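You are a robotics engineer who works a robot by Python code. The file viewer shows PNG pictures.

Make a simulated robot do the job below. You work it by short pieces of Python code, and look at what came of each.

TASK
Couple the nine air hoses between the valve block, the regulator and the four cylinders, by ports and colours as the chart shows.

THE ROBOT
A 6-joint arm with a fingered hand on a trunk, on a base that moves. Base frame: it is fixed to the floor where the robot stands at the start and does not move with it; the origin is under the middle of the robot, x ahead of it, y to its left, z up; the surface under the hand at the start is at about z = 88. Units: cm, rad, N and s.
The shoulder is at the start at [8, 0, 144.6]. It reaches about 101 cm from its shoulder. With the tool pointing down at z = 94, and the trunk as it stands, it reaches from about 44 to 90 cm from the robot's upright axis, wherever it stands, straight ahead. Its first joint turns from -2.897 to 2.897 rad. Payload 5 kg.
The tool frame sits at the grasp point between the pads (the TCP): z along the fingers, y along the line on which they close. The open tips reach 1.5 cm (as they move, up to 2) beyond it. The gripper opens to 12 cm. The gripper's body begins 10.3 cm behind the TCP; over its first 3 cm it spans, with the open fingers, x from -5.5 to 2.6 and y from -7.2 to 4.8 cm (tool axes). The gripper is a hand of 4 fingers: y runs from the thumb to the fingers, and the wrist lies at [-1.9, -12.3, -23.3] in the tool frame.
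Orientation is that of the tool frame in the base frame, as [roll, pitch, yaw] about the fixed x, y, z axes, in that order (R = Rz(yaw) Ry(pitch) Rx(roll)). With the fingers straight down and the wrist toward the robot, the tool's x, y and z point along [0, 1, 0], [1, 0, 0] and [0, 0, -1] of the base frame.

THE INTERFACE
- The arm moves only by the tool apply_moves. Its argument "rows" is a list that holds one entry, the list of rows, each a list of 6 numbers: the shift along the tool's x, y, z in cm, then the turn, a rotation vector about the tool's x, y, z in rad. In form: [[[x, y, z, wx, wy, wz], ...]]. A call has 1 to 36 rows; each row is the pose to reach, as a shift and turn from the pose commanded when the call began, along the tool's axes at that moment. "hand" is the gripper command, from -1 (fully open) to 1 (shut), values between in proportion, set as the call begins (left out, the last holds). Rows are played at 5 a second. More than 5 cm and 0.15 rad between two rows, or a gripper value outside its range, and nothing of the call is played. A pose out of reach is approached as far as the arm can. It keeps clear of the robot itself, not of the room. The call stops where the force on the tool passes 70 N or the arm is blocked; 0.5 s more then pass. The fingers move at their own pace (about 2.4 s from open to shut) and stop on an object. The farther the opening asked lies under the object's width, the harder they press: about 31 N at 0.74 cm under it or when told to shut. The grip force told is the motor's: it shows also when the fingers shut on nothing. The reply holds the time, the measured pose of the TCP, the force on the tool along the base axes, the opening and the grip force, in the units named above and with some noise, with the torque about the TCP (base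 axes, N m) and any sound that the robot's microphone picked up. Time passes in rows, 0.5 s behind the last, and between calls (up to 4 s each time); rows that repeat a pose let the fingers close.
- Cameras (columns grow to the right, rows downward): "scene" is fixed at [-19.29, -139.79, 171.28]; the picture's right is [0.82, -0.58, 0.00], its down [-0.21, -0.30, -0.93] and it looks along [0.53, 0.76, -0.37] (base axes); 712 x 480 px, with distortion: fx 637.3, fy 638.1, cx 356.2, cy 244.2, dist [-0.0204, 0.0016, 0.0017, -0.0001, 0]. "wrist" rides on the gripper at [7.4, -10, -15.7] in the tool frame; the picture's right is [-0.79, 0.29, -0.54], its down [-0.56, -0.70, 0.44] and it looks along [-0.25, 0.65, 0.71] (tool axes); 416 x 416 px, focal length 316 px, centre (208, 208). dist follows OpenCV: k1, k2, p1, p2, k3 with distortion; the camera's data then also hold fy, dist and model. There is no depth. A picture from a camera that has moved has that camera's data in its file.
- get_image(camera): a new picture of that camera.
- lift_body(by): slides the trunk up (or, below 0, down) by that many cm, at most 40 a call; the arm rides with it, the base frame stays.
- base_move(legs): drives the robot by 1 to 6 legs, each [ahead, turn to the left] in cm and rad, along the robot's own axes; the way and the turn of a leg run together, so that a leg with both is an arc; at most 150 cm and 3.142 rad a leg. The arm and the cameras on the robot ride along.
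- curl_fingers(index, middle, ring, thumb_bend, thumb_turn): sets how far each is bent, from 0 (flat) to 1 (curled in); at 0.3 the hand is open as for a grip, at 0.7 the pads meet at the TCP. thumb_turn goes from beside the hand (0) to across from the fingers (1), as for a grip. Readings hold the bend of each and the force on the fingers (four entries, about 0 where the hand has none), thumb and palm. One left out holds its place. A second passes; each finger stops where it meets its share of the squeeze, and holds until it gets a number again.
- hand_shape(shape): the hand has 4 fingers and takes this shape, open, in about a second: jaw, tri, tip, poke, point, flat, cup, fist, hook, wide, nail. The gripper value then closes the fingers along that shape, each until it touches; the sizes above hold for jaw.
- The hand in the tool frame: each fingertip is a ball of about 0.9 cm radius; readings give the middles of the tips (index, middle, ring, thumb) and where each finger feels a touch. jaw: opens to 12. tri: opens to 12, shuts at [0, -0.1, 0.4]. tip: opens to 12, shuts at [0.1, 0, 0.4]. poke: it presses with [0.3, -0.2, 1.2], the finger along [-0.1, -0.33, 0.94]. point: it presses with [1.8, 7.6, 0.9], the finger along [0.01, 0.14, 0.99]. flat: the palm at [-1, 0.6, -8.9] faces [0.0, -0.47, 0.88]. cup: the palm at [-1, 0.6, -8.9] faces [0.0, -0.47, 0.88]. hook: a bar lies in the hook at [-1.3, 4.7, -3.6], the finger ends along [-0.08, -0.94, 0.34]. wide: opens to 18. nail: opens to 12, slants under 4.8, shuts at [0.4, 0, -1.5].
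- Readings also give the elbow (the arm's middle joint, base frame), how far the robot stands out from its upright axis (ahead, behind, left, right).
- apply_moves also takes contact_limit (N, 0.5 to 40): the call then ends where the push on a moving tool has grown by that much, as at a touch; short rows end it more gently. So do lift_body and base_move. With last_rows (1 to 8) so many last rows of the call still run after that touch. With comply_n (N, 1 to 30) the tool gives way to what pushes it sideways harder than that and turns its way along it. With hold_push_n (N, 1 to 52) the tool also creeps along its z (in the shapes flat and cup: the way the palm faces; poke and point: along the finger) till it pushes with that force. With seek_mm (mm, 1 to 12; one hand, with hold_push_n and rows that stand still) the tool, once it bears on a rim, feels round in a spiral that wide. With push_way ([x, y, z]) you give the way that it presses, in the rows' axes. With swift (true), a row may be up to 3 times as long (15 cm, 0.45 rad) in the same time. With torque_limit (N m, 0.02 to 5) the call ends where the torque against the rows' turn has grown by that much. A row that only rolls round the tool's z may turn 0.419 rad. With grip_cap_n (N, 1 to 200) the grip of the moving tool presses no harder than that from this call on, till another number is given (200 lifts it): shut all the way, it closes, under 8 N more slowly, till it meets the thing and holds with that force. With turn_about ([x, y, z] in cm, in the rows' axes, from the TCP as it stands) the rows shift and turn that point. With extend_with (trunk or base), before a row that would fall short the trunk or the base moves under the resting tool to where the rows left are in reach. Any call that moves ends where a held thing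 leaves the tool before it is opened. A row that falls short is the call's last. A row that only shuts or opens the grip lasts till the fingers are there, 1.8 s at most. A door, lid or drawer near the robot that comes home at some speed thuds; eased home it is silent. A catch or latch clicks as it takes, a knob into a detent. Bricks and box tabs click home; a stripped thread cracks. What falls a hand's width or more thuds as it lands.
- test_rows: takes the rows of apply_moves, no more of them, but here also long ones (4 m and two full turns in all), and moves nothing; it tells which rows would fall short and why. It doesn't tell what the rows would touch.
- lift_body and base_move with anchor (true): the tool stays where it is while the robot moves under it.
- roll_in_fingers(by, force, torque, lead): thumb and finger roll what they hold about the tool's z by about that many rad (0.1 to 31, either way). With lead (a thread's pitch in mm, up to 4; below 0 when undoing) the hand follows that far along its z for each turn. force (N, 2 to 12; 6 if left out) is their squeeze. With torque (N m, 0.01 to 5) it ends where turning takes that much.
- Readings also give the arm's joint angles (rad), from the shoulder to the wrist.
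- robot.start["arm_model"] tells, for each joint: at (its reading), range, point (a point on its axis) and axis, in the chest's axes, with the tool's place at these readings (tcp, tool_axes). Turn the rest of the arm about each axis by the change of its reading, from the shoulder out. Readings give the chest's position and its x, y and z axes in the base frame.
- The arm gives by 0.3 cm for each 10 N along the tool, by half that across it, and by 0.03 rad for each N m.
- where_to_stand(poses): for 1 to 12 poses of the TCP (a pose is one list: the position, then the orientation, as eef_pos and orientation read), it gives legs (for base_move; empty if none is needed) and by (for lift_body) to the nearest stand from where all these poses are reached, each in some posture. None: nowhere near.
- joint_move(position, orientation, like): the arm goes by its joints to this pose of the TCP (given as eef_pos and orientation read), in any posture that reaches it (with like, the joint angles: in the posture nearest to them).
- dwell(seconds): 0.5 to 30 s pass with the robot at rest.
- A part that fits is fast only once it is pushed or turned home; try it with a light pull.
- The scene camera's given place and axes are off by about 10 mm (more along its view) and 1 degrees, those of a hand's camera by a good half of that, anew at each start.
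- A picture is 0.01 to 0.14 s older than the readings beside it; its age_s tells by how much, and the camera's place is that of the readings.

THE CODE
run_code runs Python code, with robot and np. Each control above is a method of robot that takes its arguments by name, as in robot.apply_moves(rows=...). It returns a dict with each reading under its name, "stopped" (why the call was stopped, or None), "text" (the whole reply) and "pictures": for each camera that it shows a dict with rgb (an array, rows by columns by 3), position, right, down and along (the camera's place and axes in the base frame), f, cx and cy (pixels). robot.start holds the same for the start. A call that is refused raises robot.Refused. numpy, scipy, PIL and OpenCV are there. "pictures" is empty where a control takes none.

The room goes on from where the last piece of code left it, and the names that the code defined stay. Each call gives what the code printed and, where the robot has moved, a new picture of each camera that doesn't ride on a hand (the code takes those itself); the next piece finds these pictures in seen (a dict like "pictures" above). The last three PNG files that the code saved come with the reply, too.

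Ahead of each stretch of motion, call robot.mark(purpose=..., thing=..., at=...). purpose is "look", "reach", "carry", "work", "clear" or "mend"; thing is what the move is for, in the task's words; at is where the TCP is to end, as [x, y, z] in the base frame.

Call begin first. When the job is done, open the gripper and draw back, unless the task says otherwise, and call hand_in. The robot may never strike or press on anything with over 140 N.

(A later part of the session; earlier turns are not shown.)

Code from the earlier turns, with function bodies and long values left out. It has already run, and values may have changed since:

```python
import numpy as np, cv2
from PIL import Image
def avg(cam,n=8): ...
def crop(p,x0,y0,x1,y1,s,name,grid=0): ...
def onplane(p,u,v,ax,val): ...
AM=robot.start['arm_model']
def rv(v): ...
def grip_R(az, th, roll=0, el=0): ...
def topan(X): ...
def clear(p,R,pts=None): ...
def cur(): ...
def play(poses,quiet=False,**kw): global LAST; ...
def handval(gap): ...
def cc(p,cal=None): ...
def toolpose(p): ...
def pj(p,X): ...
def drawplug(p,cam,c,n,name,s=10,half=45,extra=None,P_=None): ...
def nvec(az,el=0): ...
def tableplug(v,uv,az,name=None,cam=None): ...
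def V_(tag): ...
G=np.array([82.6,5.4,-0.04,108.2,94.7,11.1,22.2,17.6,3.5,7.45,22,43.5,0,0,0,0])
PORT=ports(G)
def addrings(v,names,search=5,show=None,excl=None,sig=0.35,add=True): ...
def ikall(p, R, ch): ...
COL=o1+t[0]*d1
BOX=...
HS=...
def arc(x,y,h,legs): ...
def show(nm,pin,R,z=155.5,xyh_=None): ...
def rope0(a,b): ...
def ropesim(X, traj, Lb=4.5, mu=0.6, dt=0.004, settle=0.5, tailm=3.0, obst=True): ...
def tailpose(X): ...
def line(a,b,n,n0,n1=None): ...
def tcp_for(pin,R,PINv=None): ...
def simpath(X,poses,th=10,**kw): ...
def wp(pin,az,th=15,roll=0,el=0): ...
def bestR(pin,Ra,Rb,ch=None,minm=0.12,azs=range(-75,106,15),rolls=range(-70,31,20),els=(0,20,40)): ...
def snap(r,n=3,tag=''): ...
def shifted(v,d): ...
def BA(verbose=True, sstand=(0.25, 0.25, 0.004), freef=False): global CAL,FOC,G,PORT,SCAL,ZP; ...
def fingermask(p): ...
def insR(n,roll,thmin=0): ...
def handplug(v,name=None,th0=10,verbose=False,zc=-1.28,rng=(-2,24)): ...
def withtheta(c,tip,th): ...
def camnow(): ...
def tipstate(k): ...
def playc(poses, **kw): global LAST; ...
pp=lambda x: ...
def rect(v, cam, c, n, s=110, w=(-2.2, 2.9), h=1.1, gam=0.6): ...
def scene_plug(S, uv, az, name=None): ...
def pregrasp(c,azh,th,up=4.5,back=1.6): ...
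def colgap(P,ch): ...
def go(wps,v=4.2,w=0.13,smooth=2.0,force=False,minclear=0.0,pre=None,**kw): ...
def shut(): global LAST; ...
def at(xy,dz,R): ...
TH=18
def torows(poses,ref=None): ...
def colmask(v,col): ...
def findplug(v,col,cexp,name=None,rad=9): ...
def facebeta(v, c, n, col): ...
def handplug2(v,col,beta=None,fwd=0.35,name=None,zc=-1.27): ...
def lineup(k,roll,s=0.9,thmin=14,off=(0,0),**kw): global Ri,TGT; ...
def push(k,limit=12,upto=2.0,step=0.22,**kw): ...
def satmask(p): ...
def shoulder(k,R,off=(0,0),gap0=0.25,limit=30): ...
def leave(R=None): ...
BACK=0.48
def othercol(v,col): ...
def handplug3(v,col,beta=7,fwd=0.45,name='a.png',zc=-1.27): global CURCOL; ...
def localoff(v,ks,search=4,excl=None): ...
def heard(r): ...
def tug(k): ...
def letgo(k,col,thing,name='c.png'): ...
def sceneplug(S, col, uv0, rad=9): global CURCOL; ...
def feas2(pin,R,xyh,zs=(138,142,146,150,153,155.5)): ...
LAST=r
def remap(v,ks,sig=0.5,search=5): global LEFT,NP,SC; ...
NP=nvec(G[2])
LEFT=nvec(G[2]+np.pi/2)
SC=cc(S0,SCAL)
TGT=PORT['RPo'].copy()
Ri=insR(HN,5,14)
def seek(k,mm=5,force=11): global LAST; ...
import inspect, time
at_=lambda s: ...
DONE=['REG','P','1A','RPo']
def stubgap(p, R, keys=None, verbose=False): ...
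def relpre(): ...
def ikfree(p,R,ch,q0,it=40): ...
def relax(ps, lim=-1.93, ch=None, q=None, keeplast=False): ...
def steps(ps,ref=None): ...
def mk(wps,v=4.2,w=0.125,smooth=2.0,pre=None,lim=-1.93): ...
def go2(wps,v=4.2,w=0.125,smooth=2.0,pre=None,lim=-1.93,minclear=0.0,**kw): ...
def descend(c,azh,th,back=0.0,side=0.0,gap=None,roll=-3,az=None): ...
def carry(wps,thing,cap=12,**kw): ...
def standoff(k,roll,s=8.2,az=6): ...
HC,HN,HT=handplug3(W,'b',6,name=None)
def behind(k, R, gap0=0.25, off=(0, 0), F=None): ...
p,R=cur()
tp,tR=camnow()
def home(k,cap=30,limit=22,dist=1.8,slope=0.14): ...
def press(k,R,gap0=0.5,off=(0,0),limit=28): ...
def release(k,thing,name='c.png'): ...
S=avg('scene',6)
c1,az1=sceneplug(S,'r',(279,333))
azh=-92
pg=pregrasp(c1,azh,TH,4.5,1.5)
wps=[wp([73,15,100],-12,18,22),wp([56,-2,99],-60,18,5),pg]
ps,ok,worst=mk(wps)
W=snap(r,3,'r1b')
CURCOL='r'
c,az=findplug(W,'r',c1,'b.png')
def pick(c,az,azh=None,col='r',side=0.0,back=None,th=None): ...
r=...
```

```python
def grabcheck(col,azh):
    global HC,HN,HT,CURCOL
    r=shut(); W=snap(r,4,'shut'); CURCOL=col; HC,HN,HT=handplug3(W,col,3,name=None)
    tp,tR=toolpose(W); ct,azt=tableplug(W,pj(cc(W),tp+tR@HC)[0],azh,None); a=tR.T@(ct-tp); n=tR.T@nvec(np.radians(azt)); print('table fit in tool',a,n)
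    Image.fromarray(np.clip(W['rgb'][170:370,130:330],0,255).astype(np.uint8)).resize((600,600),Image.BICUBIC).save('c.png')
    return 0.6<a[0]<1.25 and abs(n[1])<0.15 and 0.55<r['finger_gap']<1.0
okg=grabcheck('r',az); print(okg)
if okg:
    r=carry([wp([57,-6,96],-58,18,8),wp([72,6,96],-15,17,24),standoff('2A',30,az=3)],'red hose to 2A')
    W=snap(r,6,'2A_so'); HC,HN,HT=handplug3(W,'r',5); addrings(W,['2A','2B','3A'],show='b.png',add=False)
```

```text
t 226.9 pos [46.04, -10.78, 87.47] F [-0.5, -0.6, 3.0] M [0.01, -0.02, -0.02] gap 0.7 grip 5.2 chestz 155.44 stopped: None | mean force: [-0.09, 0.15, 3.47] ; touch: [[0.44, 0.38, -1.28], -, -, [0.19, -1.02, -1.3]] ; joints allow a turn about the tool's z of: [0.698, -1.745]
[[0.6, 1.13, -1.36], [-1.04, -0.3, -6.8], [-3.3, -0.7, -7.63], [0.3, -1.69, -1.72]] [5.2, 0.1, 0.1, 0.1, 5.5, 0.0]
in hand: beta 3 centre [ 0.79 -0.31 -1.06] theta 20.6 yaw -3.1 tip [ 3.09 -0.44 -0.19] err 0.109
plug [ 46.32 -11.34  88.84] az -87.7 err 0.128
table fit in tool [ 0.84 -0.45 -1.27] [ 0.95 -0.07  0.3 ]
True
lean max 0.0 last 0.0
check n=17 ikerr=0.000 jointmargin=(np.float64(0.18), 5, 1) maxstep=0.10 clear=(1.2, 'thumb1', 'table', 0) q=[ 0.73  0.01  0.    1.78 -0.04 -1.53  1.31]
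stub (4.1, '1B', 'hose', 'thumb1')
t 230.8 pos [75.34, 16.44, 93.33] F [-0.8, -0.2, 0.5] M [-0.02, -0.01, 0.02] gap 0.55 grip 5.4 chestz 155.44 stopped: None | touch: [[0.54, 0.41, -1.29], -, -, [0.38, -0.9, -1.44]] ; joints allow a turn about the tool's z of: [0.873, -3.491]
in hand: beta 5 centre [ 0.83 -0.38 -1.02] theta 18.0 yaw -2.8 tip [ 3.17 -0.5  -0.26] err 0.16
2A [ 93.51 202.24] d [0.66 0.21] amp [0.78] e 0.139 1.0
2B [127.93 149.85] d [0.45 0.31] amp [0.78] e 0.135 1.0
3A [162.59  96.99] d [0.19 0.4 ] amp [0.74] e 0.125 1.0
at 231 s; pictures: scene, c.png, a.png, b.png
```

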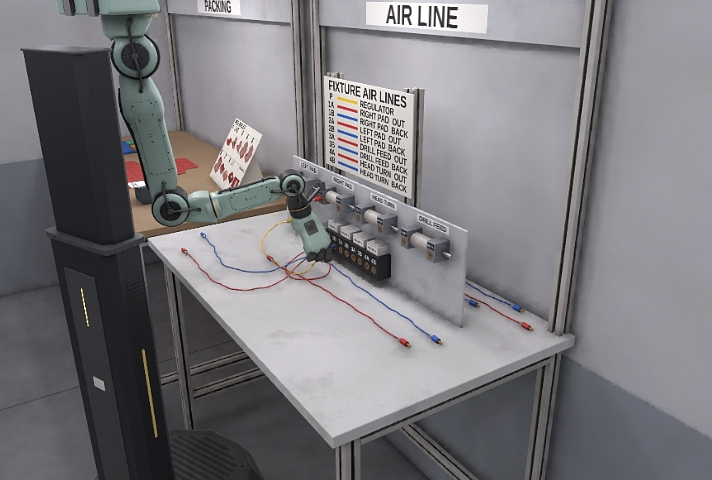

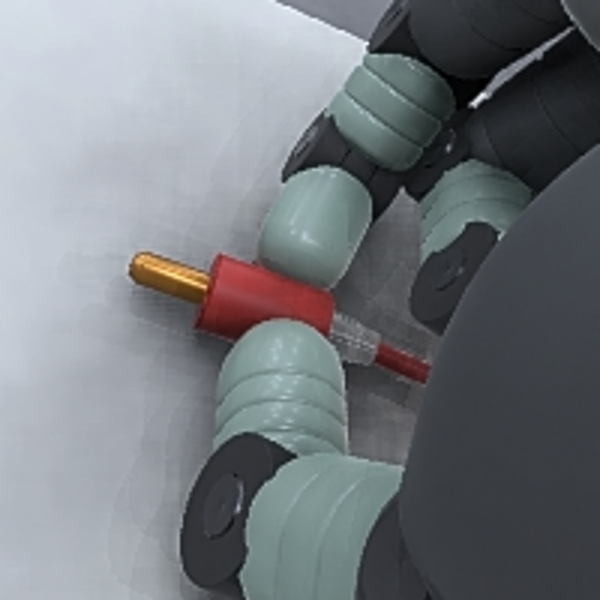

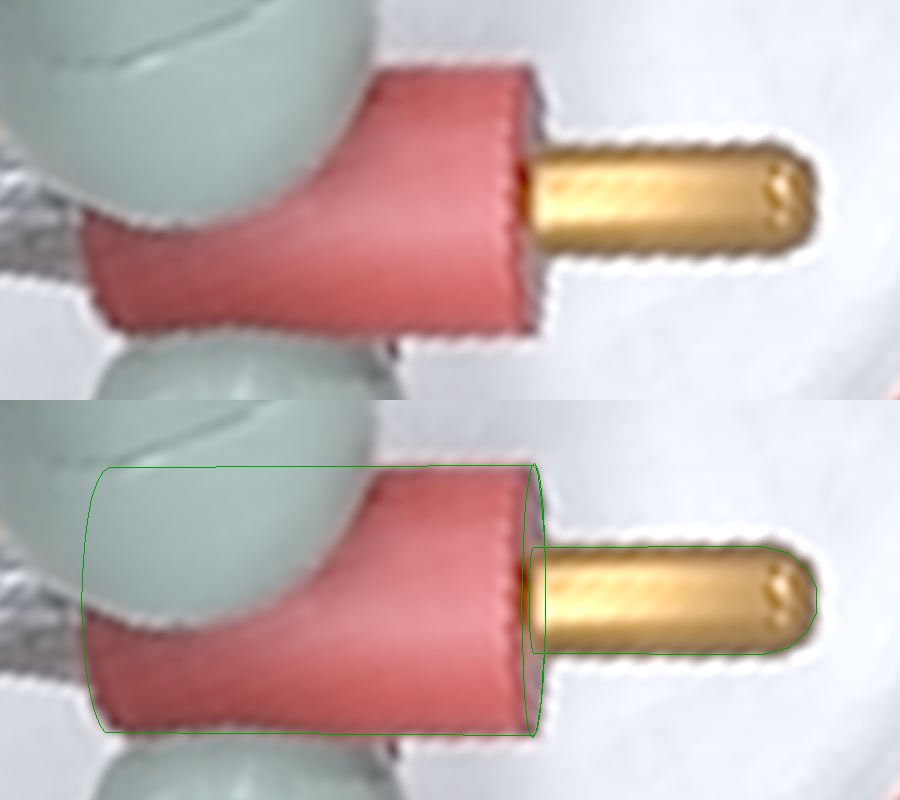

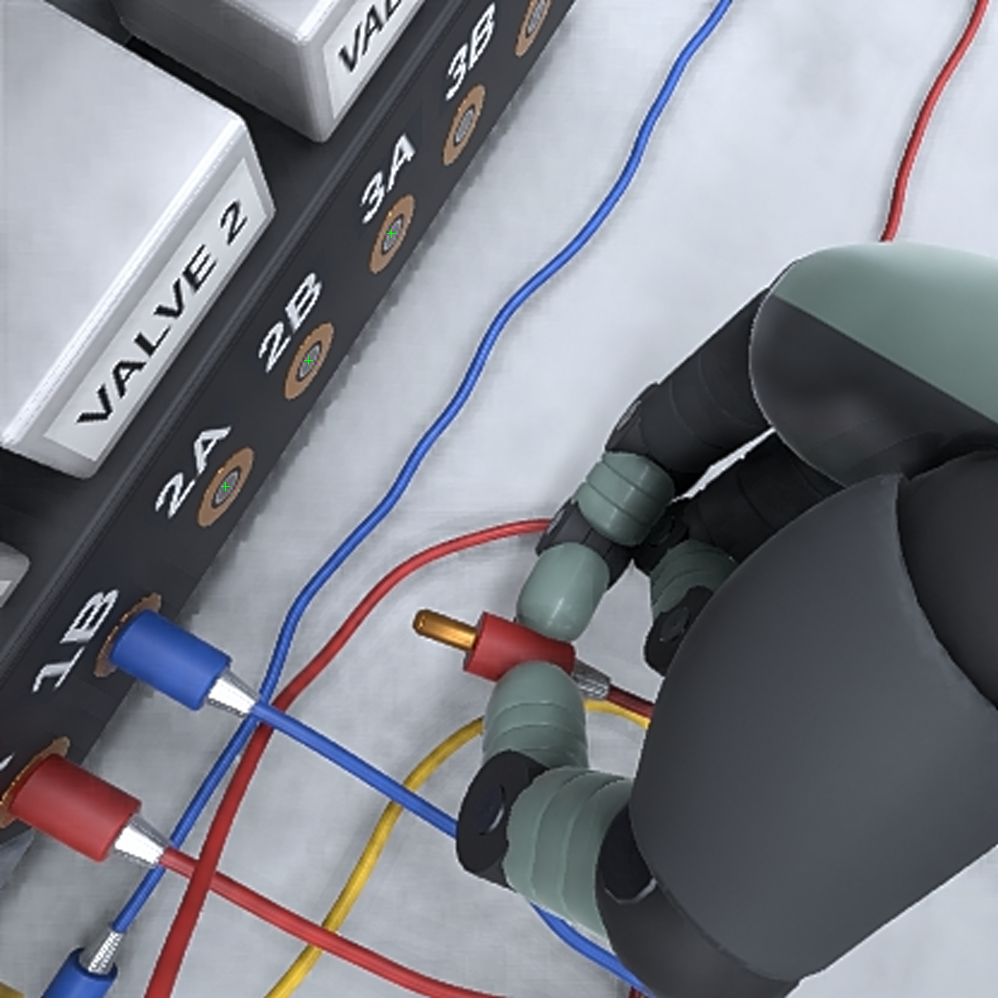

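```python
HC,HN,HT=handplug3(W,'r',7.5,name=None,zc=-1.17)
off=localoff(W,['2A','2B']); off=(off[0]+0.04,off[1]+0.08)
robot.mark(purpose="work",thing="red hose plug into 2A",at=list(PORT['2A']-1.5*NP+[0,0,-1]))
d=lineup('2A',33,off=off,grip_cap_n=13,hand=1.0)
W2=snap(LAST,4,'2A_lu'); x=handplug3(W2,'r',7.5,name='b.png',zc=-1.17); Image.fromarray(np.clip(W2['rgb'][170:370,90:290],0,255).astype(np.uint8)).resize((800,800),Image.BICUBIC).save('a.png')
```

```text
in hand: beta 7.5 centre [ 0.85 -0.4  -1.05] theta 15.8 yaw -4.0 tip [ 3.21 -0.57 -0.38] err 0.163
2A px [0.66 0.21] amp [0.78] 0.14
2B px [0.46 0.31] amp [0.78] 0.14
local offset (in,left,up) -0.04 -0.0 0.0
check n=5 ikerr=0.000 jointmargin=(np.float64(0.45), 5, 1) maxstep=0.10 clear=(0.5, 'thumb1', 'valve', 4) q=[ 0.68  0.19  0.    1.54 -0.05 -1.54  1.52]
t 232.2 pos [79.69, 16.29, 92.35] F [-0.1, -0.7, -1.6] M [0.02, -0.01, 0.0] gap 0.57 grip 6.5 chestz 155.44 stopped: None | touch: [[0.46, 0.45, -1.32], -, -, [0.32, -0.91, -1.37]] ; joints allow a turn about the tool's z of: [1.92, -3.316]
2A tip-port (in, left, up) [-1.08 -0.03  0.  ] dir [ 1. -0. -0.]
in hand: beta 7.5 centre [ 0.89 -0.39 -1.03] theta 16.0 yaw -4.8 tip [ 3.25 -0.59 -0.36] err 0.201
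at 232 s; pictures: scene, b.png, a.png
```

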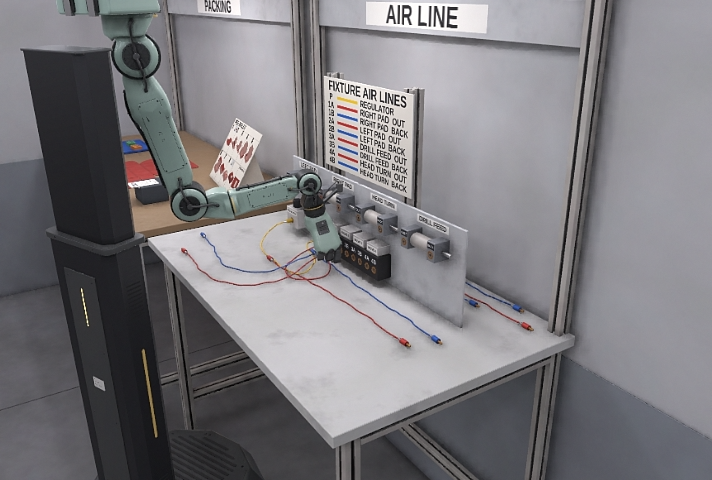

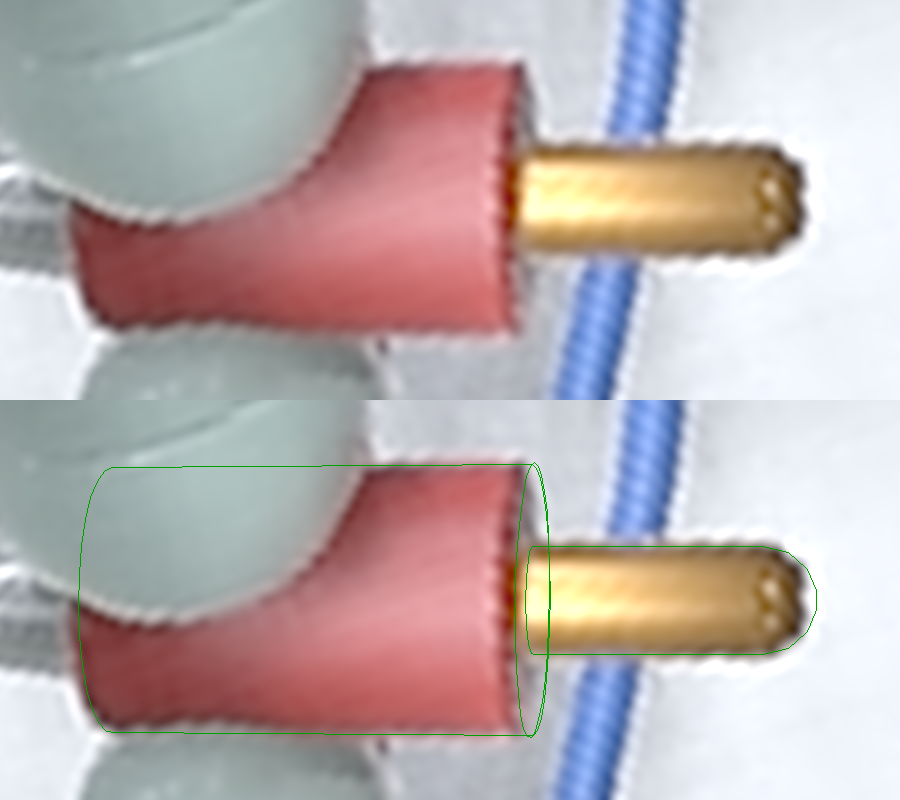

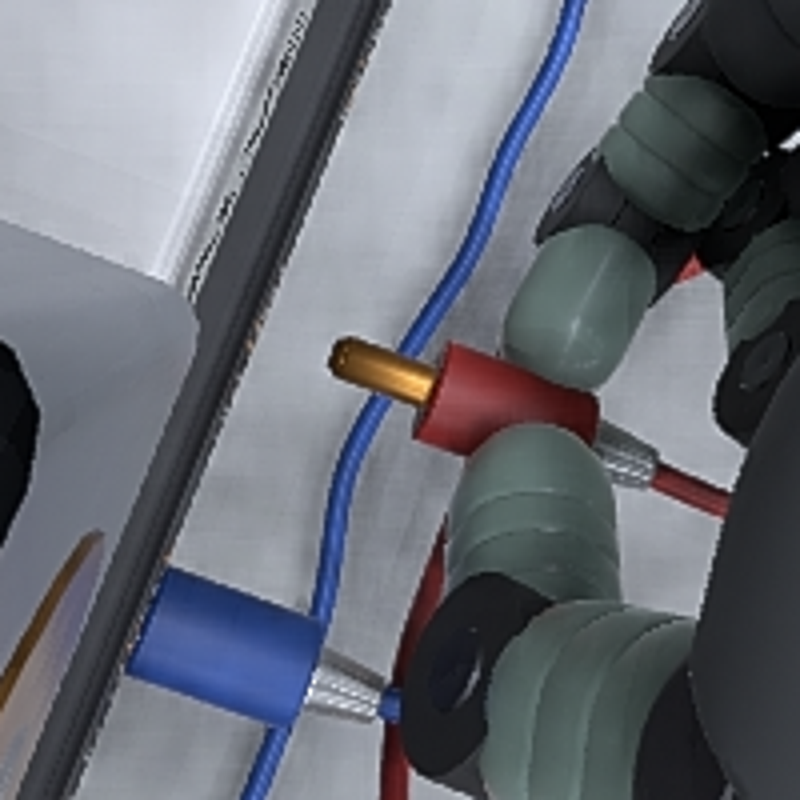

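```python
def push(k,limit=11,upto=1.3,step=0.22,slope=0.08,**kw):
    tp,tR=camnow(); s0=(tp+tR@HT-TGT)@NP
    ps=[(TGT+s*NP-Ri@HT+[0,0,slope*max(s,0)],Ri) for s in np.arange(s0+step,upto+0.01,step)]
    r=playc(ps,contact_limit=limit,**kw); d=tipstate(k); print(r['finger forces'],r['fingertips'][0],r['fingertips'][3]); return r,d
def look(name='a.png',box=(90,170,290,370),s=4,n=3):
    W=snap(LAST,n,'look'); x0,y0,x1,y1=box; Image.fromarray(np.clip(W['rgb'][y0:y1,x0:x1],0,255).astype(np.uint8)).resize((int((x1-x0)*s),int((y1-y0)*s)),Image.BICUBIC).save(name); return W
r,d=push('2A',limit=10,upto=1.2,grip_cap_n=15,hand=1.0)
W2=look()
```

```text
t 234.6 pos [81.68, 16.26, 92.62] F [-5.9, 0.8, -0.7] M [-0.02, -0.06, -0.01] gap 0.5 grip 15.2 chestz 155.44 stopped: None | touch: [[0.34, 0.36, -1.19], -, -, [0.55, -0.91, -1.21]] ; joints allow a turn about the tool's z of: [1.745, -2.967]
2A tip-port (in, left, up) [0.99 0.09 0.25] dir [ 1.  0. -0.]
[11.9, 0.0, 0.0, 0.0, 11.9, 0.1] [0.52, 1.02, -1.44] [0.3, -1.5, -1.75]
at 235 s; pictures: scene, a.png
```

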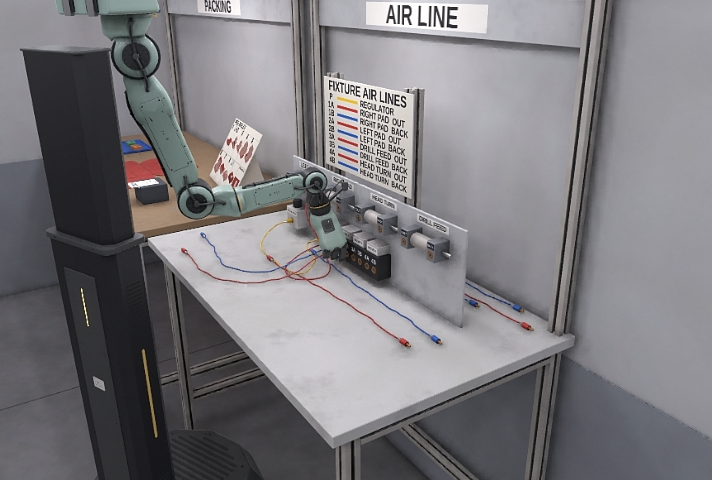

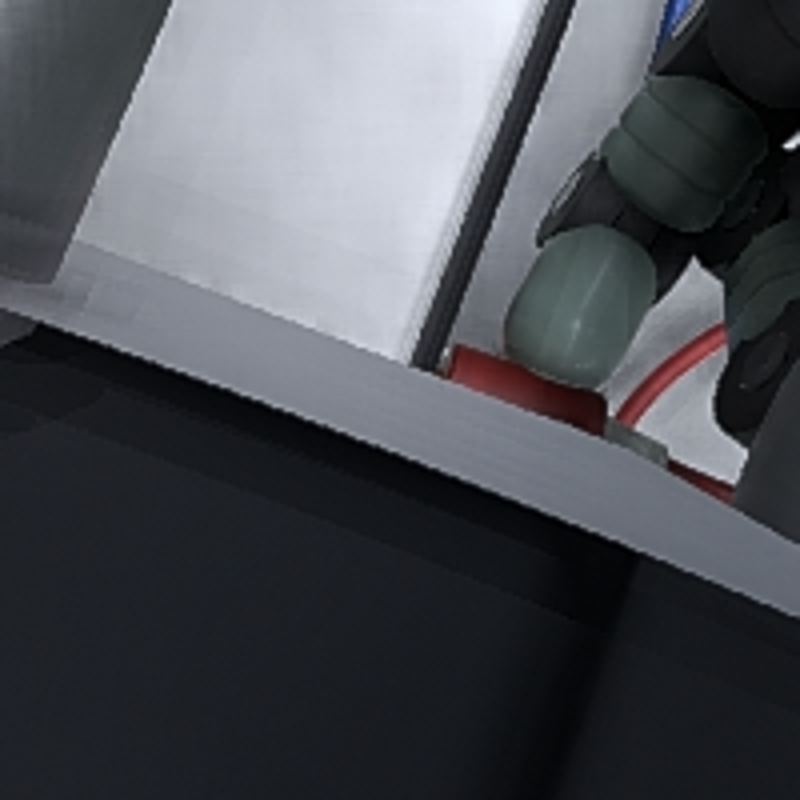

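```python
r,d=home('2A',limit=22,dist=1.8,slope=0.08)
if heard(r): r=tug('2A')
```

```text
t 236.5 pos [82.64, 16.18, 92.46] F [-22.8, 3.2, -0.5] M [-0.04, -0.28, -0.13] gap 0.31 grip 29.7 chestz 155.47 stopped: None | touch: [[0.17, 0.43, -1.01], -, -, [0.16, -0.83, -1.07]] ; joints allow a turn about the tool's z of: [1.571, -2.793] ; heard: snap
2A tip-port (in, left, up) [2.08 0.01 0.09] dir [ 1. -0. -0.]
[28.1, 0.0, 0.0, 0.0, 27.5, 0.1] [0.52, 1.02, -1.44] [-0.08, -1.42, -1.63] SNAP
t 237.8 pos [81.9, 16.25, 92.43] F [3.8, -0.7, -6.3] M [0.07, 0.22, -0.08] gap 0.2 grip 18.6 chestz 155.5 stopped: None | touch: [[1.38, 0.37, -0.71], -, -, [0.69, -0.82, -0.94]] ; joints allow a turn about the tool's z of: [1.745, -2.967]
2A tip-port (in, left, up) [1.37 0.09 0.15] dir [ 1.   -0.   -0.01]
pull 3.8
at 238 s; pictures: scene
```

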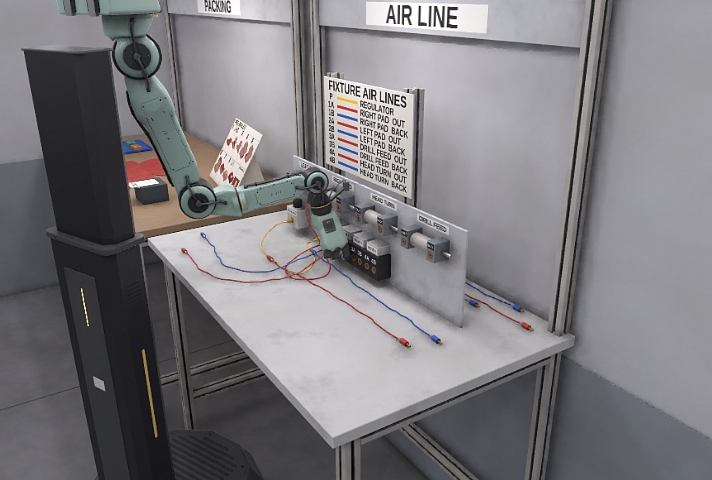

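```python
Wd=release('2A','red hose at 2A')
S=avg('scene',6); crop(S,150,190,460,370,4,'a.png',20)
r1a=sceneplug(S,'r',(185,251)); b1a=sceneplug(S,'b',(203,235)); b2b=sceneplug(S,'b',(436,339)); r3b=sceneplug(S,'r',(404,342))
print(COL)
```

```text
lean max 0.0 last 0.0
t 239.2 pos [79.06, 14.89, 94.99] F [-0.5, 0.4, 0.2] M [-0.03, 0.0, 0.02] gap 2.66 grip 0.0 chestz 155.49 stopped: None | joints allow a turn about the tool's z of: [0.698, -4.014]
scene plug [47.26 55.93] az -103 cost 3.1
scene plug [58.22 66.03] az -114 cost 19.3
scene plug [ 76.1  -37.28] az -95 cost 4.9
scene plug [ 68.91 -33.93] az -91 cost 3.1
[ -5.69 -12.51 113.53]
at 239 s; pictures: scene, c.png, a.png
```

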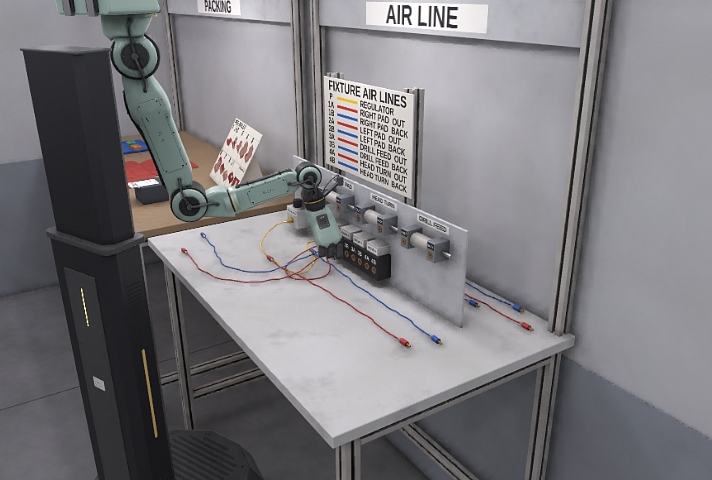

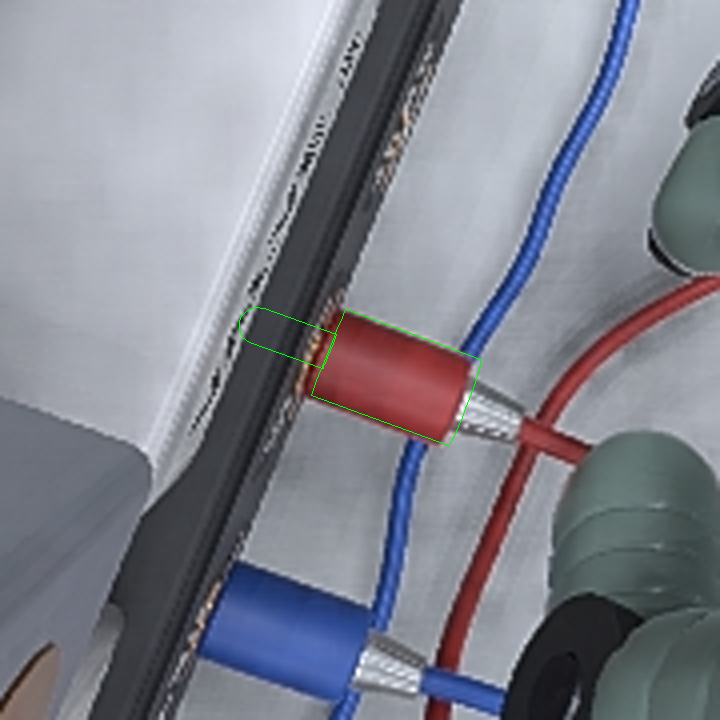

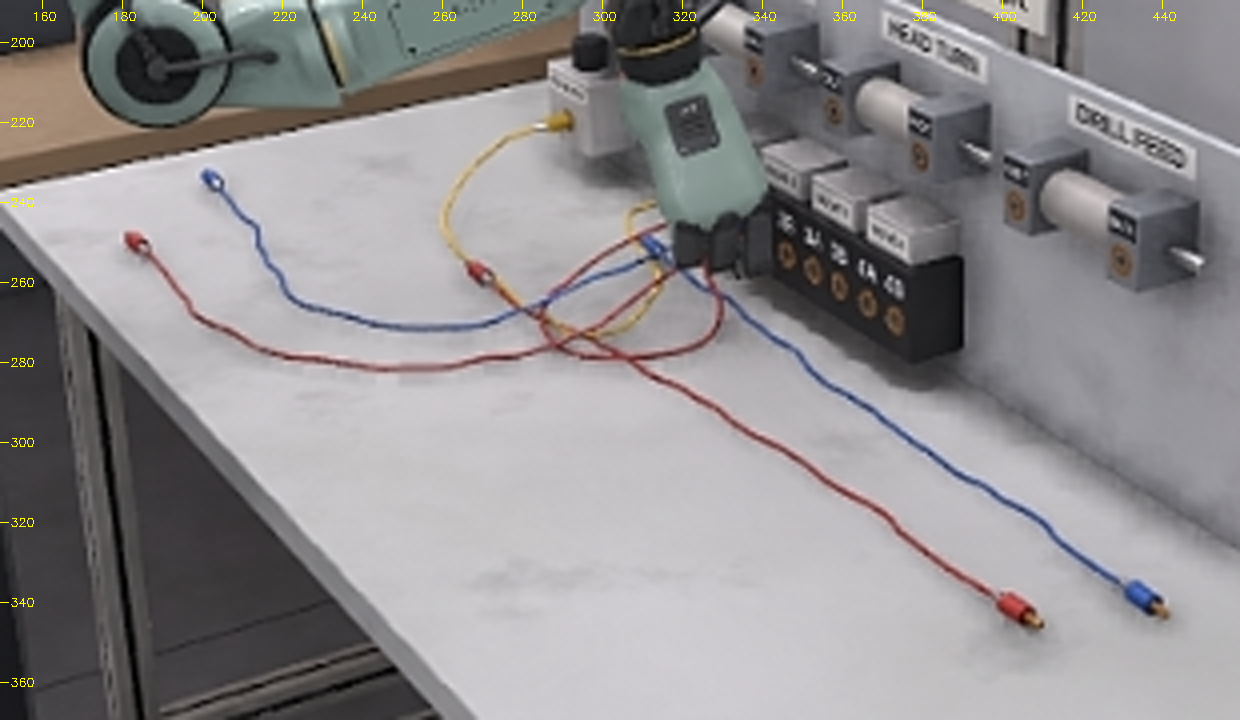

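```python
azp=np.degrees(G[2])
def portpose(k,roll,s=2): return (PORT[k]-s*NP,grip_R(azp,18,roll))
T={'b2bB':([76.1,-37.3,89],grip_R(85,0,-3)),'pull':([47,-60,94],grip_R(60,0,0)),'b2a':([72,0,89],grip_R(70,18,-3)),'b2b2':([48,-45,89],grip_R(-100,18,-3)),
   '2B':portpose('2B',33),'2Bso':portpose('2B',30,8),'LPb':portpose('LPb',5),'LPbso':portpose('LPb',5,8),'RPb':portpose('RPb',5),'RPbso':portpose('RPb',5,8),'LPo':portpose('LPo',5),'LPoso':portpose('LPo',5,8),'b1a':([58.2,66,89],grip_R(80,18,-3)),'r1a':([47.3,56,89],grip_R(88,18,-3))}
def coledge(x,y,h):
    c=np.array([[COL[0],-12.6,0],[COL[0],12.6,0]])@rv([0,0,h]).T+[x,y,0]; return round(float(-45-topan(c)[:,0].max()),1)
t0=time.time()
for st in [(24.1,26.3,0.365),(24,15,0.365),(24,5,0.365),(24,15,0.1),(24,5,0.1),(24,5,0.6),(28,5,0.3),(28,-5,0.3),(20,10,0.6),(30,10,0.1)]:
    o={}
    for n,(p,R) in T.items():
        f=feas2(p,R,st,zs=(135,142,149,155.5)); o[n]=(f[0],int(f[1])) if f else None
    print(st,coledge(*st),o)
print(time.time()-t0)
```

```text
(24.1, 26.3, 0.365) 15.1 {'b2bB': None, 'pull': None, 'b2a': (0.7, 155), 'b2b2': None, '2B': (0.56, 155), '2Bso': (0.54, 155), 'LPb': (0.05, 155), 'LPbso': None, 'RPb': (0.27, 155), 'RPbso': (0.25, 155), 'LPo': (0.0, 155), 'LPoso': None, 'b1a': (0.58, 155), 'r1a': (0.17, 155)}
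(24, 15, 0.365) 14.6 {'b2bB': (0.57, 135), 'pull': None, 'b2a': (0.62, 155), 'b2b2': (0.28, 142), '2B': (0.53, 155), '2Bso': (0.52, 155), 'LPb': None, 'LPbso': None, 'RPb': (0.14, 155), 'RPbso': (0.09, 155), 'LPo': (0.03, 155), 'LPoso': None, 'b1a': (0.81, 155), 'r1a': (0.52, 155)}
(24, 5, 0.365) 14.2 {'b2bB': (0.69, 142), 'pull': (0.35, 135), 'b2a': (0.37, 155), 'b2b2': (0.26, 155), '2B': (0.51, 155), '2Bso': (0.47, 155), 'LPb': (0.01, 155), 'LPbso': None, 'RPb': (0.05, 155), 'RPbso': None, 'LPo': (0.17, 155), 'LPoso': (0.02, 155), 'b1a': (0.72, 149), 'r1a': (0.71, 155)}
(24, 15, 0.1) 18.3 {'b2bB': (0.58, 135), 'pull': (0.03, 135), 'b2a': (0.54, 155), 'b2b2': (0.22, 142), '2B': (0.52, 155), '2Bso': (0.51, 155), 'LPb': None, 'LPbso': None, 'RPb': (0.12, 155), 'RPbso': (0.06, 155), 'LPo': (0.03, 155), 'LPoso': None, 'b1a': (0.76, 155), 'r1a': (0.61, 155)}
(24, 5, 0.1) 17.8 {'b2bB': (0.73, 149), 'pull': (0.58, 142), 'b2a': (0.23, 142), 'b2b2': (0.35, 155), '2B': (0.5, 155), '2Bso': (0.46, 155), 'LPb': (0.01, 155), 'LPbso': None, 'RPb': (0.02, 155), 'RPbso': None, 'LPo': (0.05, 149), 'LPoso': (0.05, 155), 'b1a': (0.63, 149), 'r1a': (0.67, 155)}
(24, 5, 0.6) 10.9 {'b2bB': (0.63, 142), 'pull': (0.1, 149), 'b2a': (0.5, 155), 'b2b2': (0.25, 149), '2B': (0.51, 155), '2Bso': (0.48, 155), 'LPb': (0.02, 155), 'LPbso': None, 'RPb': (0.07, 155), 'RPbso': (0.0, 155), 'LPo': (0.16, 155), 'LPoso': (0.01, 155), 'b1a': (0.73, 149), 'r1a': (0.72, 155)}
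(28, 5, 0.3) 11.1 {'b2bB': (0.76, 149), 'pull': (0.35, 135), 'b2a': (0.19, 155), 'b2b2': (0.39, 155), '2B': (0.49, 155), '2Bso': (0.44, 155), 'LPb': None, 'LPbso': None, 'RPb': None, 'RPbso': None, 'LPo': (0.07, 155), 'LPoso': None, 'b1a': (0.68, 149), 'r1a': (0.68, 155)}
(28, -5, 0.3) 10.6 {'b2bB': (0.75, 155), 'pull': (0.35, 142), 'b2a': (-0.1, 135), 'b2b2': (0.22, 155), '2B': (0.46, 155), '2Bso': (0.4, 155), 'LPb': (0.03, 155), 'LPbso': None, 'RPb': None, 'RPbso': None, 'LPo': None, 'LPoso': (-0.02, 149), 'b1a': (0.51, 135), 'r1a': (0.62, 149)}
(20, 10, 0.6) 15.2 {'b2bB': (0.59, 135), 'pull': (0.15, 135), 'b2a': (0.65, 155), 'b2b2': (0.21, 142), '2B': (0.55, 155), '2Bso': (0.51, 155), 'LPb': (0.08, 155), 'LPbso': None, 'RPb': (0.16, 155), 'RPbso': (0.09, 155), 'LPo': (0.18, 155), 'LPoso': (0.03, 155), 'b1a': (0.77, 149), 'r1a': (0.63, 155)}
(30, 10, 0.1) 12.0 {'b2bB': (0.67, 149), 'pull': (0.5, 135), 'b2a': (0.18, 155), 'b2b2': (0.32, 155), '2B': (0.5, 155), '2Bso': (0.3, 149), 'LPb': None, 'LPbso': None, 'RPb': (0.0, 155), 'RPbso': None, 'LPo': None, 'LPoso': None, 'b1a': (0.65, 155), 'r1a': (0.63, 155)}
6.620854139328003
at 239 s; pictures: none, as the robot has not moved
```

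```python
for st in [(24.1,26.3,0.365),(24,8,0.3),(16,8,0.3),(10,10,0.3),(16,18,0.365),(10,21,0.365)]:
    print(st)
    for k in ['LPo','LPb','RPb','HTo','DFo']:
        o=[]
        for roll in (-30,-15,0,15,30,45):
            f=[feas2(*portpose(k,roll,s),st,zs=(142,149,155.5)) for s in(2,7.5)]; o.append((roll,min([x[0] if x else -1 for x in f]),clear(tcp_for(*portpose(k,roll,1.6)),portpose(k,roll)[1])[0]))
        print('  ',k,o)
```

```text
(24.1, 26.3, 0.365)
   LPo [(-30, -1, 1.7), (-15, -1, 1.7), (0, -1, 1.6), (15, -1, 1.3), (30, 0.04, 1.1), (45, 0.17, 0.9)]
   LPb [(-30, -1, 1.5), (-15, -1, 1.5), (0, -1, 1.5), (15, 0.0, 1.3), (30, 0.06, 1.1), (45, 0.14, 0.9)]
   RPb [(-30, 0.35, 1.5), (-15, 0.32, 1.5), (0, 0.27, 1.5), (15, 0.2, 1.4), (30, 0.13, 1.1), (45, 0.08, 0.9)]
   HTo [(-30, 0.62, 1.5), (-15, 0.55, 1.5), (0, 0.43, 1.5), (15, 0.29, 1.4), (30, 0.17, 1.1), (45, 0.08, 0.9)]
   DFo [(-30, 0.78, 1.5), (-15, 0.8, 1.5), (0, 0.68, 1.5), (15, 0.49, 1.4), (30, 0.34, 1.1), (45, 0.25, 0.9)]
(24, 8, 0.3)
   LPo [(-30, -1, 1.7), (-15, -1, 1.7), (0, -1, 1.6), (15, 0.02, 1.3), (30, 0.11, 1.1), (45, 0.25, 0.9)]
   LPb [(-30, -1, 1.5), (-15, -1, 1.5), (0, -1, 1.5), (15, -1, 1.3), (30, 0.04, 1.1), (45, 0.18, 0.9)]
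   RPb [(-30, -1, 1.5), (-15, -1, 1.5), (0, 0.0, 1.5), (15, 0.02, 1.4), (30, 0.07, 1.1), (45, 0.13, 0.9)]
   HTo [(-30, 0.17, 1.5), (-15, 0.17, 1.5), (0, 0.15, 1.5), (15, 0.13, 1.4), (30, 0.11, 1.1), (45, 0.09, 0.9)]
   DFo [(-30, 0.67, 1.5), (-15, 0.6, 1.5), (0, 0.47, 1.5), (15, 0.32, 1.4), (30, 0.18, 1.1), (45, 0.08, 0.9)]
(16, 8, 0.3)
   LPo [(-30, -1, 1.7), (-15, -1, 1.7), (0, 0.01, 1.6), (15, 0.18, 1.3), (30, 0.24, 1.1), (45, 0.35, 0.9)]
   LPb [(-30, -1, 1.5), (-15, 0.03, 1.5), (0, 0.03, 1.5), (15, 0.07, 1.3), (30, 0.15, 1.1), (45, 0.26, 0.9)]
   RPb [(-30, 0.09, 1.5), (-15, 0.09, 1.5), (0, 0.09, 1.5), (15, 0.1, 1.4), (30, 0.12, 1.1), (45, 0.17, 0.9)]
   HTo [(-30, 0.25, 1.5), (-15, 0.24, 1.5), (0, 0.21, 1.5), (15, 0.18, 1.4), (30, 0.15, 1.1), (45, 0.15, 0.9)]
   DFo [(-30, 0.7, 1.5), (-15, 0.61, 1.5), (0, 0.49, 1.5), (15, 0.36, 1.4), (30, 0.25, 1.1), (45, 0.17, 0.9)]
(10, 10, 0.3)
   LPo [(-30, -1, 1.7), (-15, -1, 1.7), (0, -1, 1.6), (15, 0.2, 1.3), (30, 0.33, 1.1), (45, 0.43, 0.9)]
   LPb [(-30, -1, 1.5), (-15, 0.04, 1.5), (0, 0.16, 1.5), (15, 0.18, 1.3), (30, 0.23, 1.1), (45, 0.33, 0.9)]
   RPb [(-30, 0.19, 1.5), (-15, 0.19, 1.5), (0, 0.19, 1.5), (15, 0.18, 1.4), (30, 0.2, 1.1), (45, 0.23, 0.9)]
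   HTo [(-30, 0.34, 1.5), (-15, 0.32, 1.5), (0, 0.29, 1.5), (15, 0.25, 1.4), (30, 0.22, 1.1), (45, 0.22, 0.9)]
   DFo [(-30, 0.74, 1.5), (-15, 0.66, 1.5), (0, 0.55, 1.5), (15, 0.43, 1.4), (30, 0.34, 1.1), (45, 0.28, 0.9)]
(16, 18, 0.365)
   LPo [(-30, -1, 1.7), (-15, 0.06, 1.7), (0, 0.05, 1.6), (15, 0.09, 1.3), (30, 0.16, 1.1), (45, 0.27, 0.9)]
   LPb [(-30, 0.0, 1.5), (-15, 0.02, 1.5), (0, 0.03, 1.5), (15, 0.07, 1.3), (30, 0.13, 1.1), (45, 0.22, 0.9)]
   RPb [(-30, 0.25, 1.5), (-15, 0.23, 1.5), (0, 0.2, 1.5), (15, 0.18, 1.4), (30, 0.16, 1.1), (45, 0.16, 0.9)]
   HTo [(-30, 0.45, 1.5), (-15, 0.41, 1.5), (0, 0.34, 1.5), (15, 0.26, 1.4), (30, 0.2, 1.1), (45, 0.15, 0.9)]
   DFo [(-30, 0.9, 1.5), (-15, 0.77, 1.5), (0, 0.61, 1.5), (15, 0.46, 1.4), (30, 0.34, 1.1), (45, 0.27, 0.9)]
(10, 21, 0.365)
   LPo [(-30, -1, 1.7), (-15, 0.02, 1.7), (0, 0.18, 1.6), (15, 0.19, 1.3), (30, 0.25, 1.1), (45, 0.34, 0.9)]
   LPb [(-30, 0.09, 1.5), (-15, 0.14, 1.5), (0, 0.15, 1.5), (15, 0.16, 1.3), (30, 0.21, 1.1), (45, 0.28, 0.9)]
   RPb [(-30, 0.35, 1.5), (-15, 0.33, 1.5), (0, 0.3, 1.5), (15, 0.26, 1.4), (30, 0.23, 1.1), (45, 0.23, 0.9)]
   HTo [(-30, 0.54, 1.5), (-15, 0.49, 1.5), (0, 0.42, 1.5), (15, 0.34, 1.4), (30, 0.28, 1.1), (45, 0.24, 0.9)]
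   DFo [(-30, 0.78, 1.5), (-15, 0.76, 1.5), (0, 0.68, 1.5), (15, 0.57, 1.4), (30, 0.45, 1.1), (45, 0.29, 0.9)]
at 239 s; pictures: none, as the robot has not moved
```

```python
S=avg('scene',12); crop(S,440,265,570,350,9,'a.png',10)
b3b=sceneplug(S,'b',(473,303)); r4b=sceneplug(S,'r',(526,326)); b4b=sceneplug(S,'b',(517,307))
for n,x in(('b3b',b3b),('r4b',r4b),('b4b',b4b)): print(n,topan(x[0])[0])
# wall foot line and table back edge
for uv in [(470,270),(500,291),(530,310),(545,320),(572,337)]: print(uv,topan(onplane(SC,*uv,2,88.0))[0])
def clear2(p,R,pts=None,skip=('table',)):
    C=[p+R@np.array(c) for c,_,_ in HS]; rr=[x[1] for x in HS]; nm=[x[2] for x in HS]
    if pts is not None:
        for s in np.linspace(0,1,6): C.append(pts[2]*(1-s)+pts[4]*s); rr.append(6.2 if s<0.3 else 5); nm.append('fore')
    Cp=topan(np.array(C)); out=(99,'','')
    for b,(lo,hi) in BOX.items():
        if b in skip: continue
        d=np.linalg.norm(np.maximum(np.maximum(np.array(lo)-Cp,Cp-np.array(hi)),0),axis=1)-np.array(rr); i=d.argmin()
        if d[i]<out[0]: out=(round(float(d[i]),1),nm[i],b)
    return out
for n,x in(('b3b',b3b),('r4b',r4b),('b4b',b4b)):
    print(n)
    for azh in (45,60,75,90,105,120,135,150):
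        print('  ',azh,[(th,clear2(tcp_for(x[0]+[0,0,0.3],grip_R(azh,th,-3)),grip_R(azh,th,-3))) for th in(0,15,28)])
```

```text
scene plug [ 97.34 -29.04] az -98 cost 5.6
scene plug [ 99.1 -46.3] az -94 cost 2.8
scene plug [104.92 -38.03] az -92 cost 3.6
b3b [ 15.88 -33.48  88.84]
r4b [ 18.47 -50.63  88.84]
b4b [ 23.88 -42.09  88.84]
(470, 270) [ 31.49 -15.05  88.  ]
(500, 291) [ 28.74 -30.92  88.  ]
(530, 310) [ 27.22 -43.93  88.  ]
(545, 320) [ 26.31 -50.07  88.  ]
(572, 337) [ 25.21 -59.91  88.  ]
b3b
   45 [(0, (-4.7, 'wrist', 'barrel')), (15, (-5.0, 'wrist', 'barrel')), (28, (-3.0, 'wrist', 'DFb'))]
   60 [(0, (-4.7, 'wrist', 'barrel')), (15, (-5.0, 'wrist', 'barrel')), (28, (-3.7, 'hbase', 'panel'))]
   75 [(0, (-5.0, 'wrist', 'DFb')), (15, (-3.3, 'hbase', 'panel')), (28, (-3.9, 'hbase', 'panel'))]
   90 [(0, (-3.9, 'wrist', 'DFb')), (15, (-3.2, 'wrist', 'panel')), (28, (-2.1, 'cam', 'DFb'))]
   105 [(0, (-4.1, 'wrist', 'panel')), (15, (-2.1, 'cam', 'DFb')), (28, (-2.1, 'cam', 'panel'))]
   120 [(0, (-4.0, 'wrist', 'panel')), (15, (-1.6, 'cam', 'panel')), (28, (-1.7, 'cam', 'panel'))]
   135 [(0, (-1.3, 'strut', 'panel')), (15, (-2.1, 'cam', 'panel')), (28, (0.8, 'cam', 'panel'))]
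   150 [(0, (-1.2, 'cam', 'panel')), (15, (-0.1, 'cam', 'panel')), (28, (-0.2, 'wrist', 'post'))]
r4b
   45 [(0, (-2.7, 'wrist', 'panel')), (15, (1.1, 'index1', 'post')), (28, (1.2, 'index1', 'post'))]
   60 [(0, (0.2, 'wrist', 'panel')), (15, (0.9, 'palm2', 'post')), (28, (0.8, 'index1', 'post'))]
   75 [(0, (-0.1, 'palm2', 'post')), (15, (-0.3, 'palm2', 'post')), (28, (0.0, 'palm2', 'post'))]
   90 [(0, (-0.8, 'ring0', 'post')), (15, (-1.4, 'palm2', 'post')), (28, (-1.5, 'palm2', 'post'))]
   105 [(0, (-0.0, 'palm2', 'post')), (15, (-2.0, 'palm2', 'post')), (28, (-2.9, 'palm2', 'post'))]
   120 [(0, (0.4, 'palm2', 'post')), (15, (-1.7, 'palm2', 'post')), (28, (-3.2, 'palm2', 'post'))]
   135 [(0, (0.6, 'palm', 'post')), (15, (-1.7, 'palm', 'post')), (28, (-3.4, 'palm', 'post'))]
   150 [(0, (-0.1, 'palm', 'post')), (15, (-2.9, 'palm', 'post')), (28, (-4.2, 'palm', 'post'))]
b4b
   45 [(0, (-0.6, 'index1', 'wall')), (15, (-2.3, 'wrist', 'panel')), (28, (-3.9, 'wrist', 'panel'))]
   60 [(0, (-1.1, 'index1', 'wall')), (15, (-2.0, 'wrist', 'panel')), (28, (-0.6, 'index1', 'wall'))]
   75 [(0, (-1.6, 'palm2', 'wall')), (15, (-1.2, 'palm2', 'wall')), (28, (-1.1, 'index1', 'wall'))]
   90 [(0, (-2.2, 'palm2', 'wall')), (15, (-2.3, 'palm2', 'wall')), (28, (-2.4, 'palm2', 'wall'))]
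   105 [(0, (-2.6, 'palm2', 'wall')), (15, (-3.3, 'palm2', 'wall')), (28, (-3.8, 'palm2', 'wall'))]
   120 [(0, (-2.8, 'palm2', 'wall')), (15, (-3.8, 'palm2', 'wall')), (28, (-3.8, 'palm2', 'wall'))]
   135 [(0, (-2.9, 'palm2', 'wall')), (15, (-3.8, 'palm2', 'wall')), (28, (-5.0, 'wrist', 'post'))]
   150 [(0, (-2.8, 'palm2', 'wall')), (15, (-5.0, 'wrist', 'post')), (28, (-5.0, 'wrist', 'wall'))]
at 239 s; pictures: a.png
```

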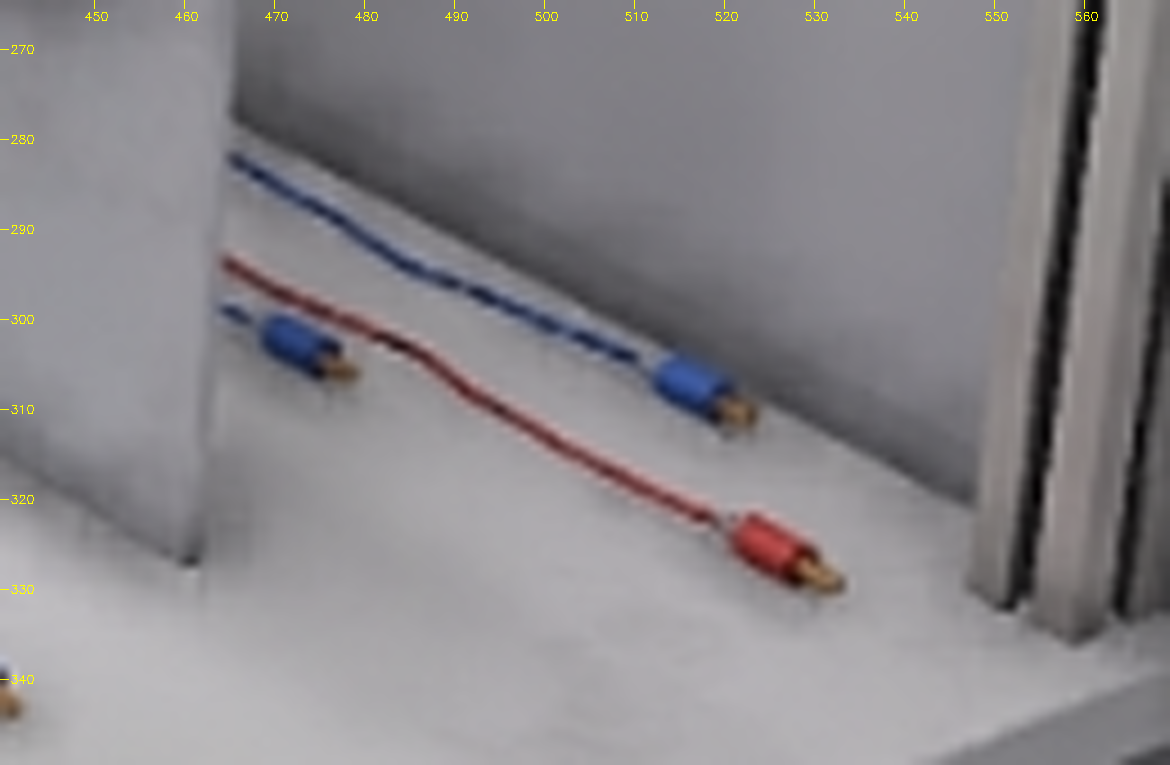

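```python
crop(S,450,290,590,360,9,'a.png',10)
for n,uv in [('panel end',(460.7,327)),('wall',(466,278)),('wall',(490,289.5)),('wall',(510,300.5)),('wall',(530,311.5)),('wall',(547,321)),('postL',(547,329.5)),('postN',(558.7,335.5)),('postR',(571,332))]: print(n,uv,topan(onplane(SC,uv[0]+0.5,uv[1]+0.5,2,88.0))[0])
Image.fromarray(np.clip(S['rgb'][150:480,300:712]*1.3,0,255).astype(np.uint8)).resize((1236,990),Image.BICUBIC).save('b.png')
print(AM if len(str(AM))<3000 else list(AM))
```

```text
panel end (460.7, 327) [  5.3  -40.82  88.  ]
wall (466, 278) [ 26.42 -19.12  88.  ]
wall (490, 289.5) [ 26.93 -28.91  88.  ]
wall (510, 300.5) [ 26.69 -37.15  88.  ]
wall (530, 311.5) [ 26.47 -44.82  88.  ]
wall (547, 321) [ 26.24 -51.    88.  ]
postL (547, 329.5) [ 22.81 -54.08  88.  ]
postN (558.7, 335.5) [ 22.93 -57.79  88.  ]
postR (571, 332) [ 26.89 -58.34  88.  ]
{'at': [0.01169, 0.76655, 0.0, 1.8579, 0.00768, -1.97868, -0.00646], 'range': [[-2.86234, 2.86234], [-1.15192, 2.16421], [0.0, 0.0], [0.03491, 2.56563], [-2.86234, 2.86234], [-2.00713, 2.00713], [-3.00197, 3.00197]], 'point': [[7.98, 0.0, 10.51], [7.98, 0.0, 0.01], [16.45, -0.1, -8.79], [39.01, -0.37, -26.63], [47.75, -0.47, -19.09], [59.18, -0.6, 1.0], [63.39, -0.6, -4.59]], 'axis': [[0.0001, 0.0, -1.0], [-0.0118, -0.9999, 0.0], [0.0, 0.0, 0.0], [-0.0118, -0.9999, 0.0], [0.4943, -0.0058, 0.8693], [-0.0051, -1.0, -0.0038], [0.6019, 0.0, -0.7986]], 'slides': [False, False, False, False, False, False, False], 'tcp': [71.47, 1.34, -22.3], 'tool_axes': [[0.0, 1.0, 0.0], [1.0, 0.0, 0.0001], [0.0001, 0.0, -1.0]]}
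at 239 s; pictures: a.png, b.png
```

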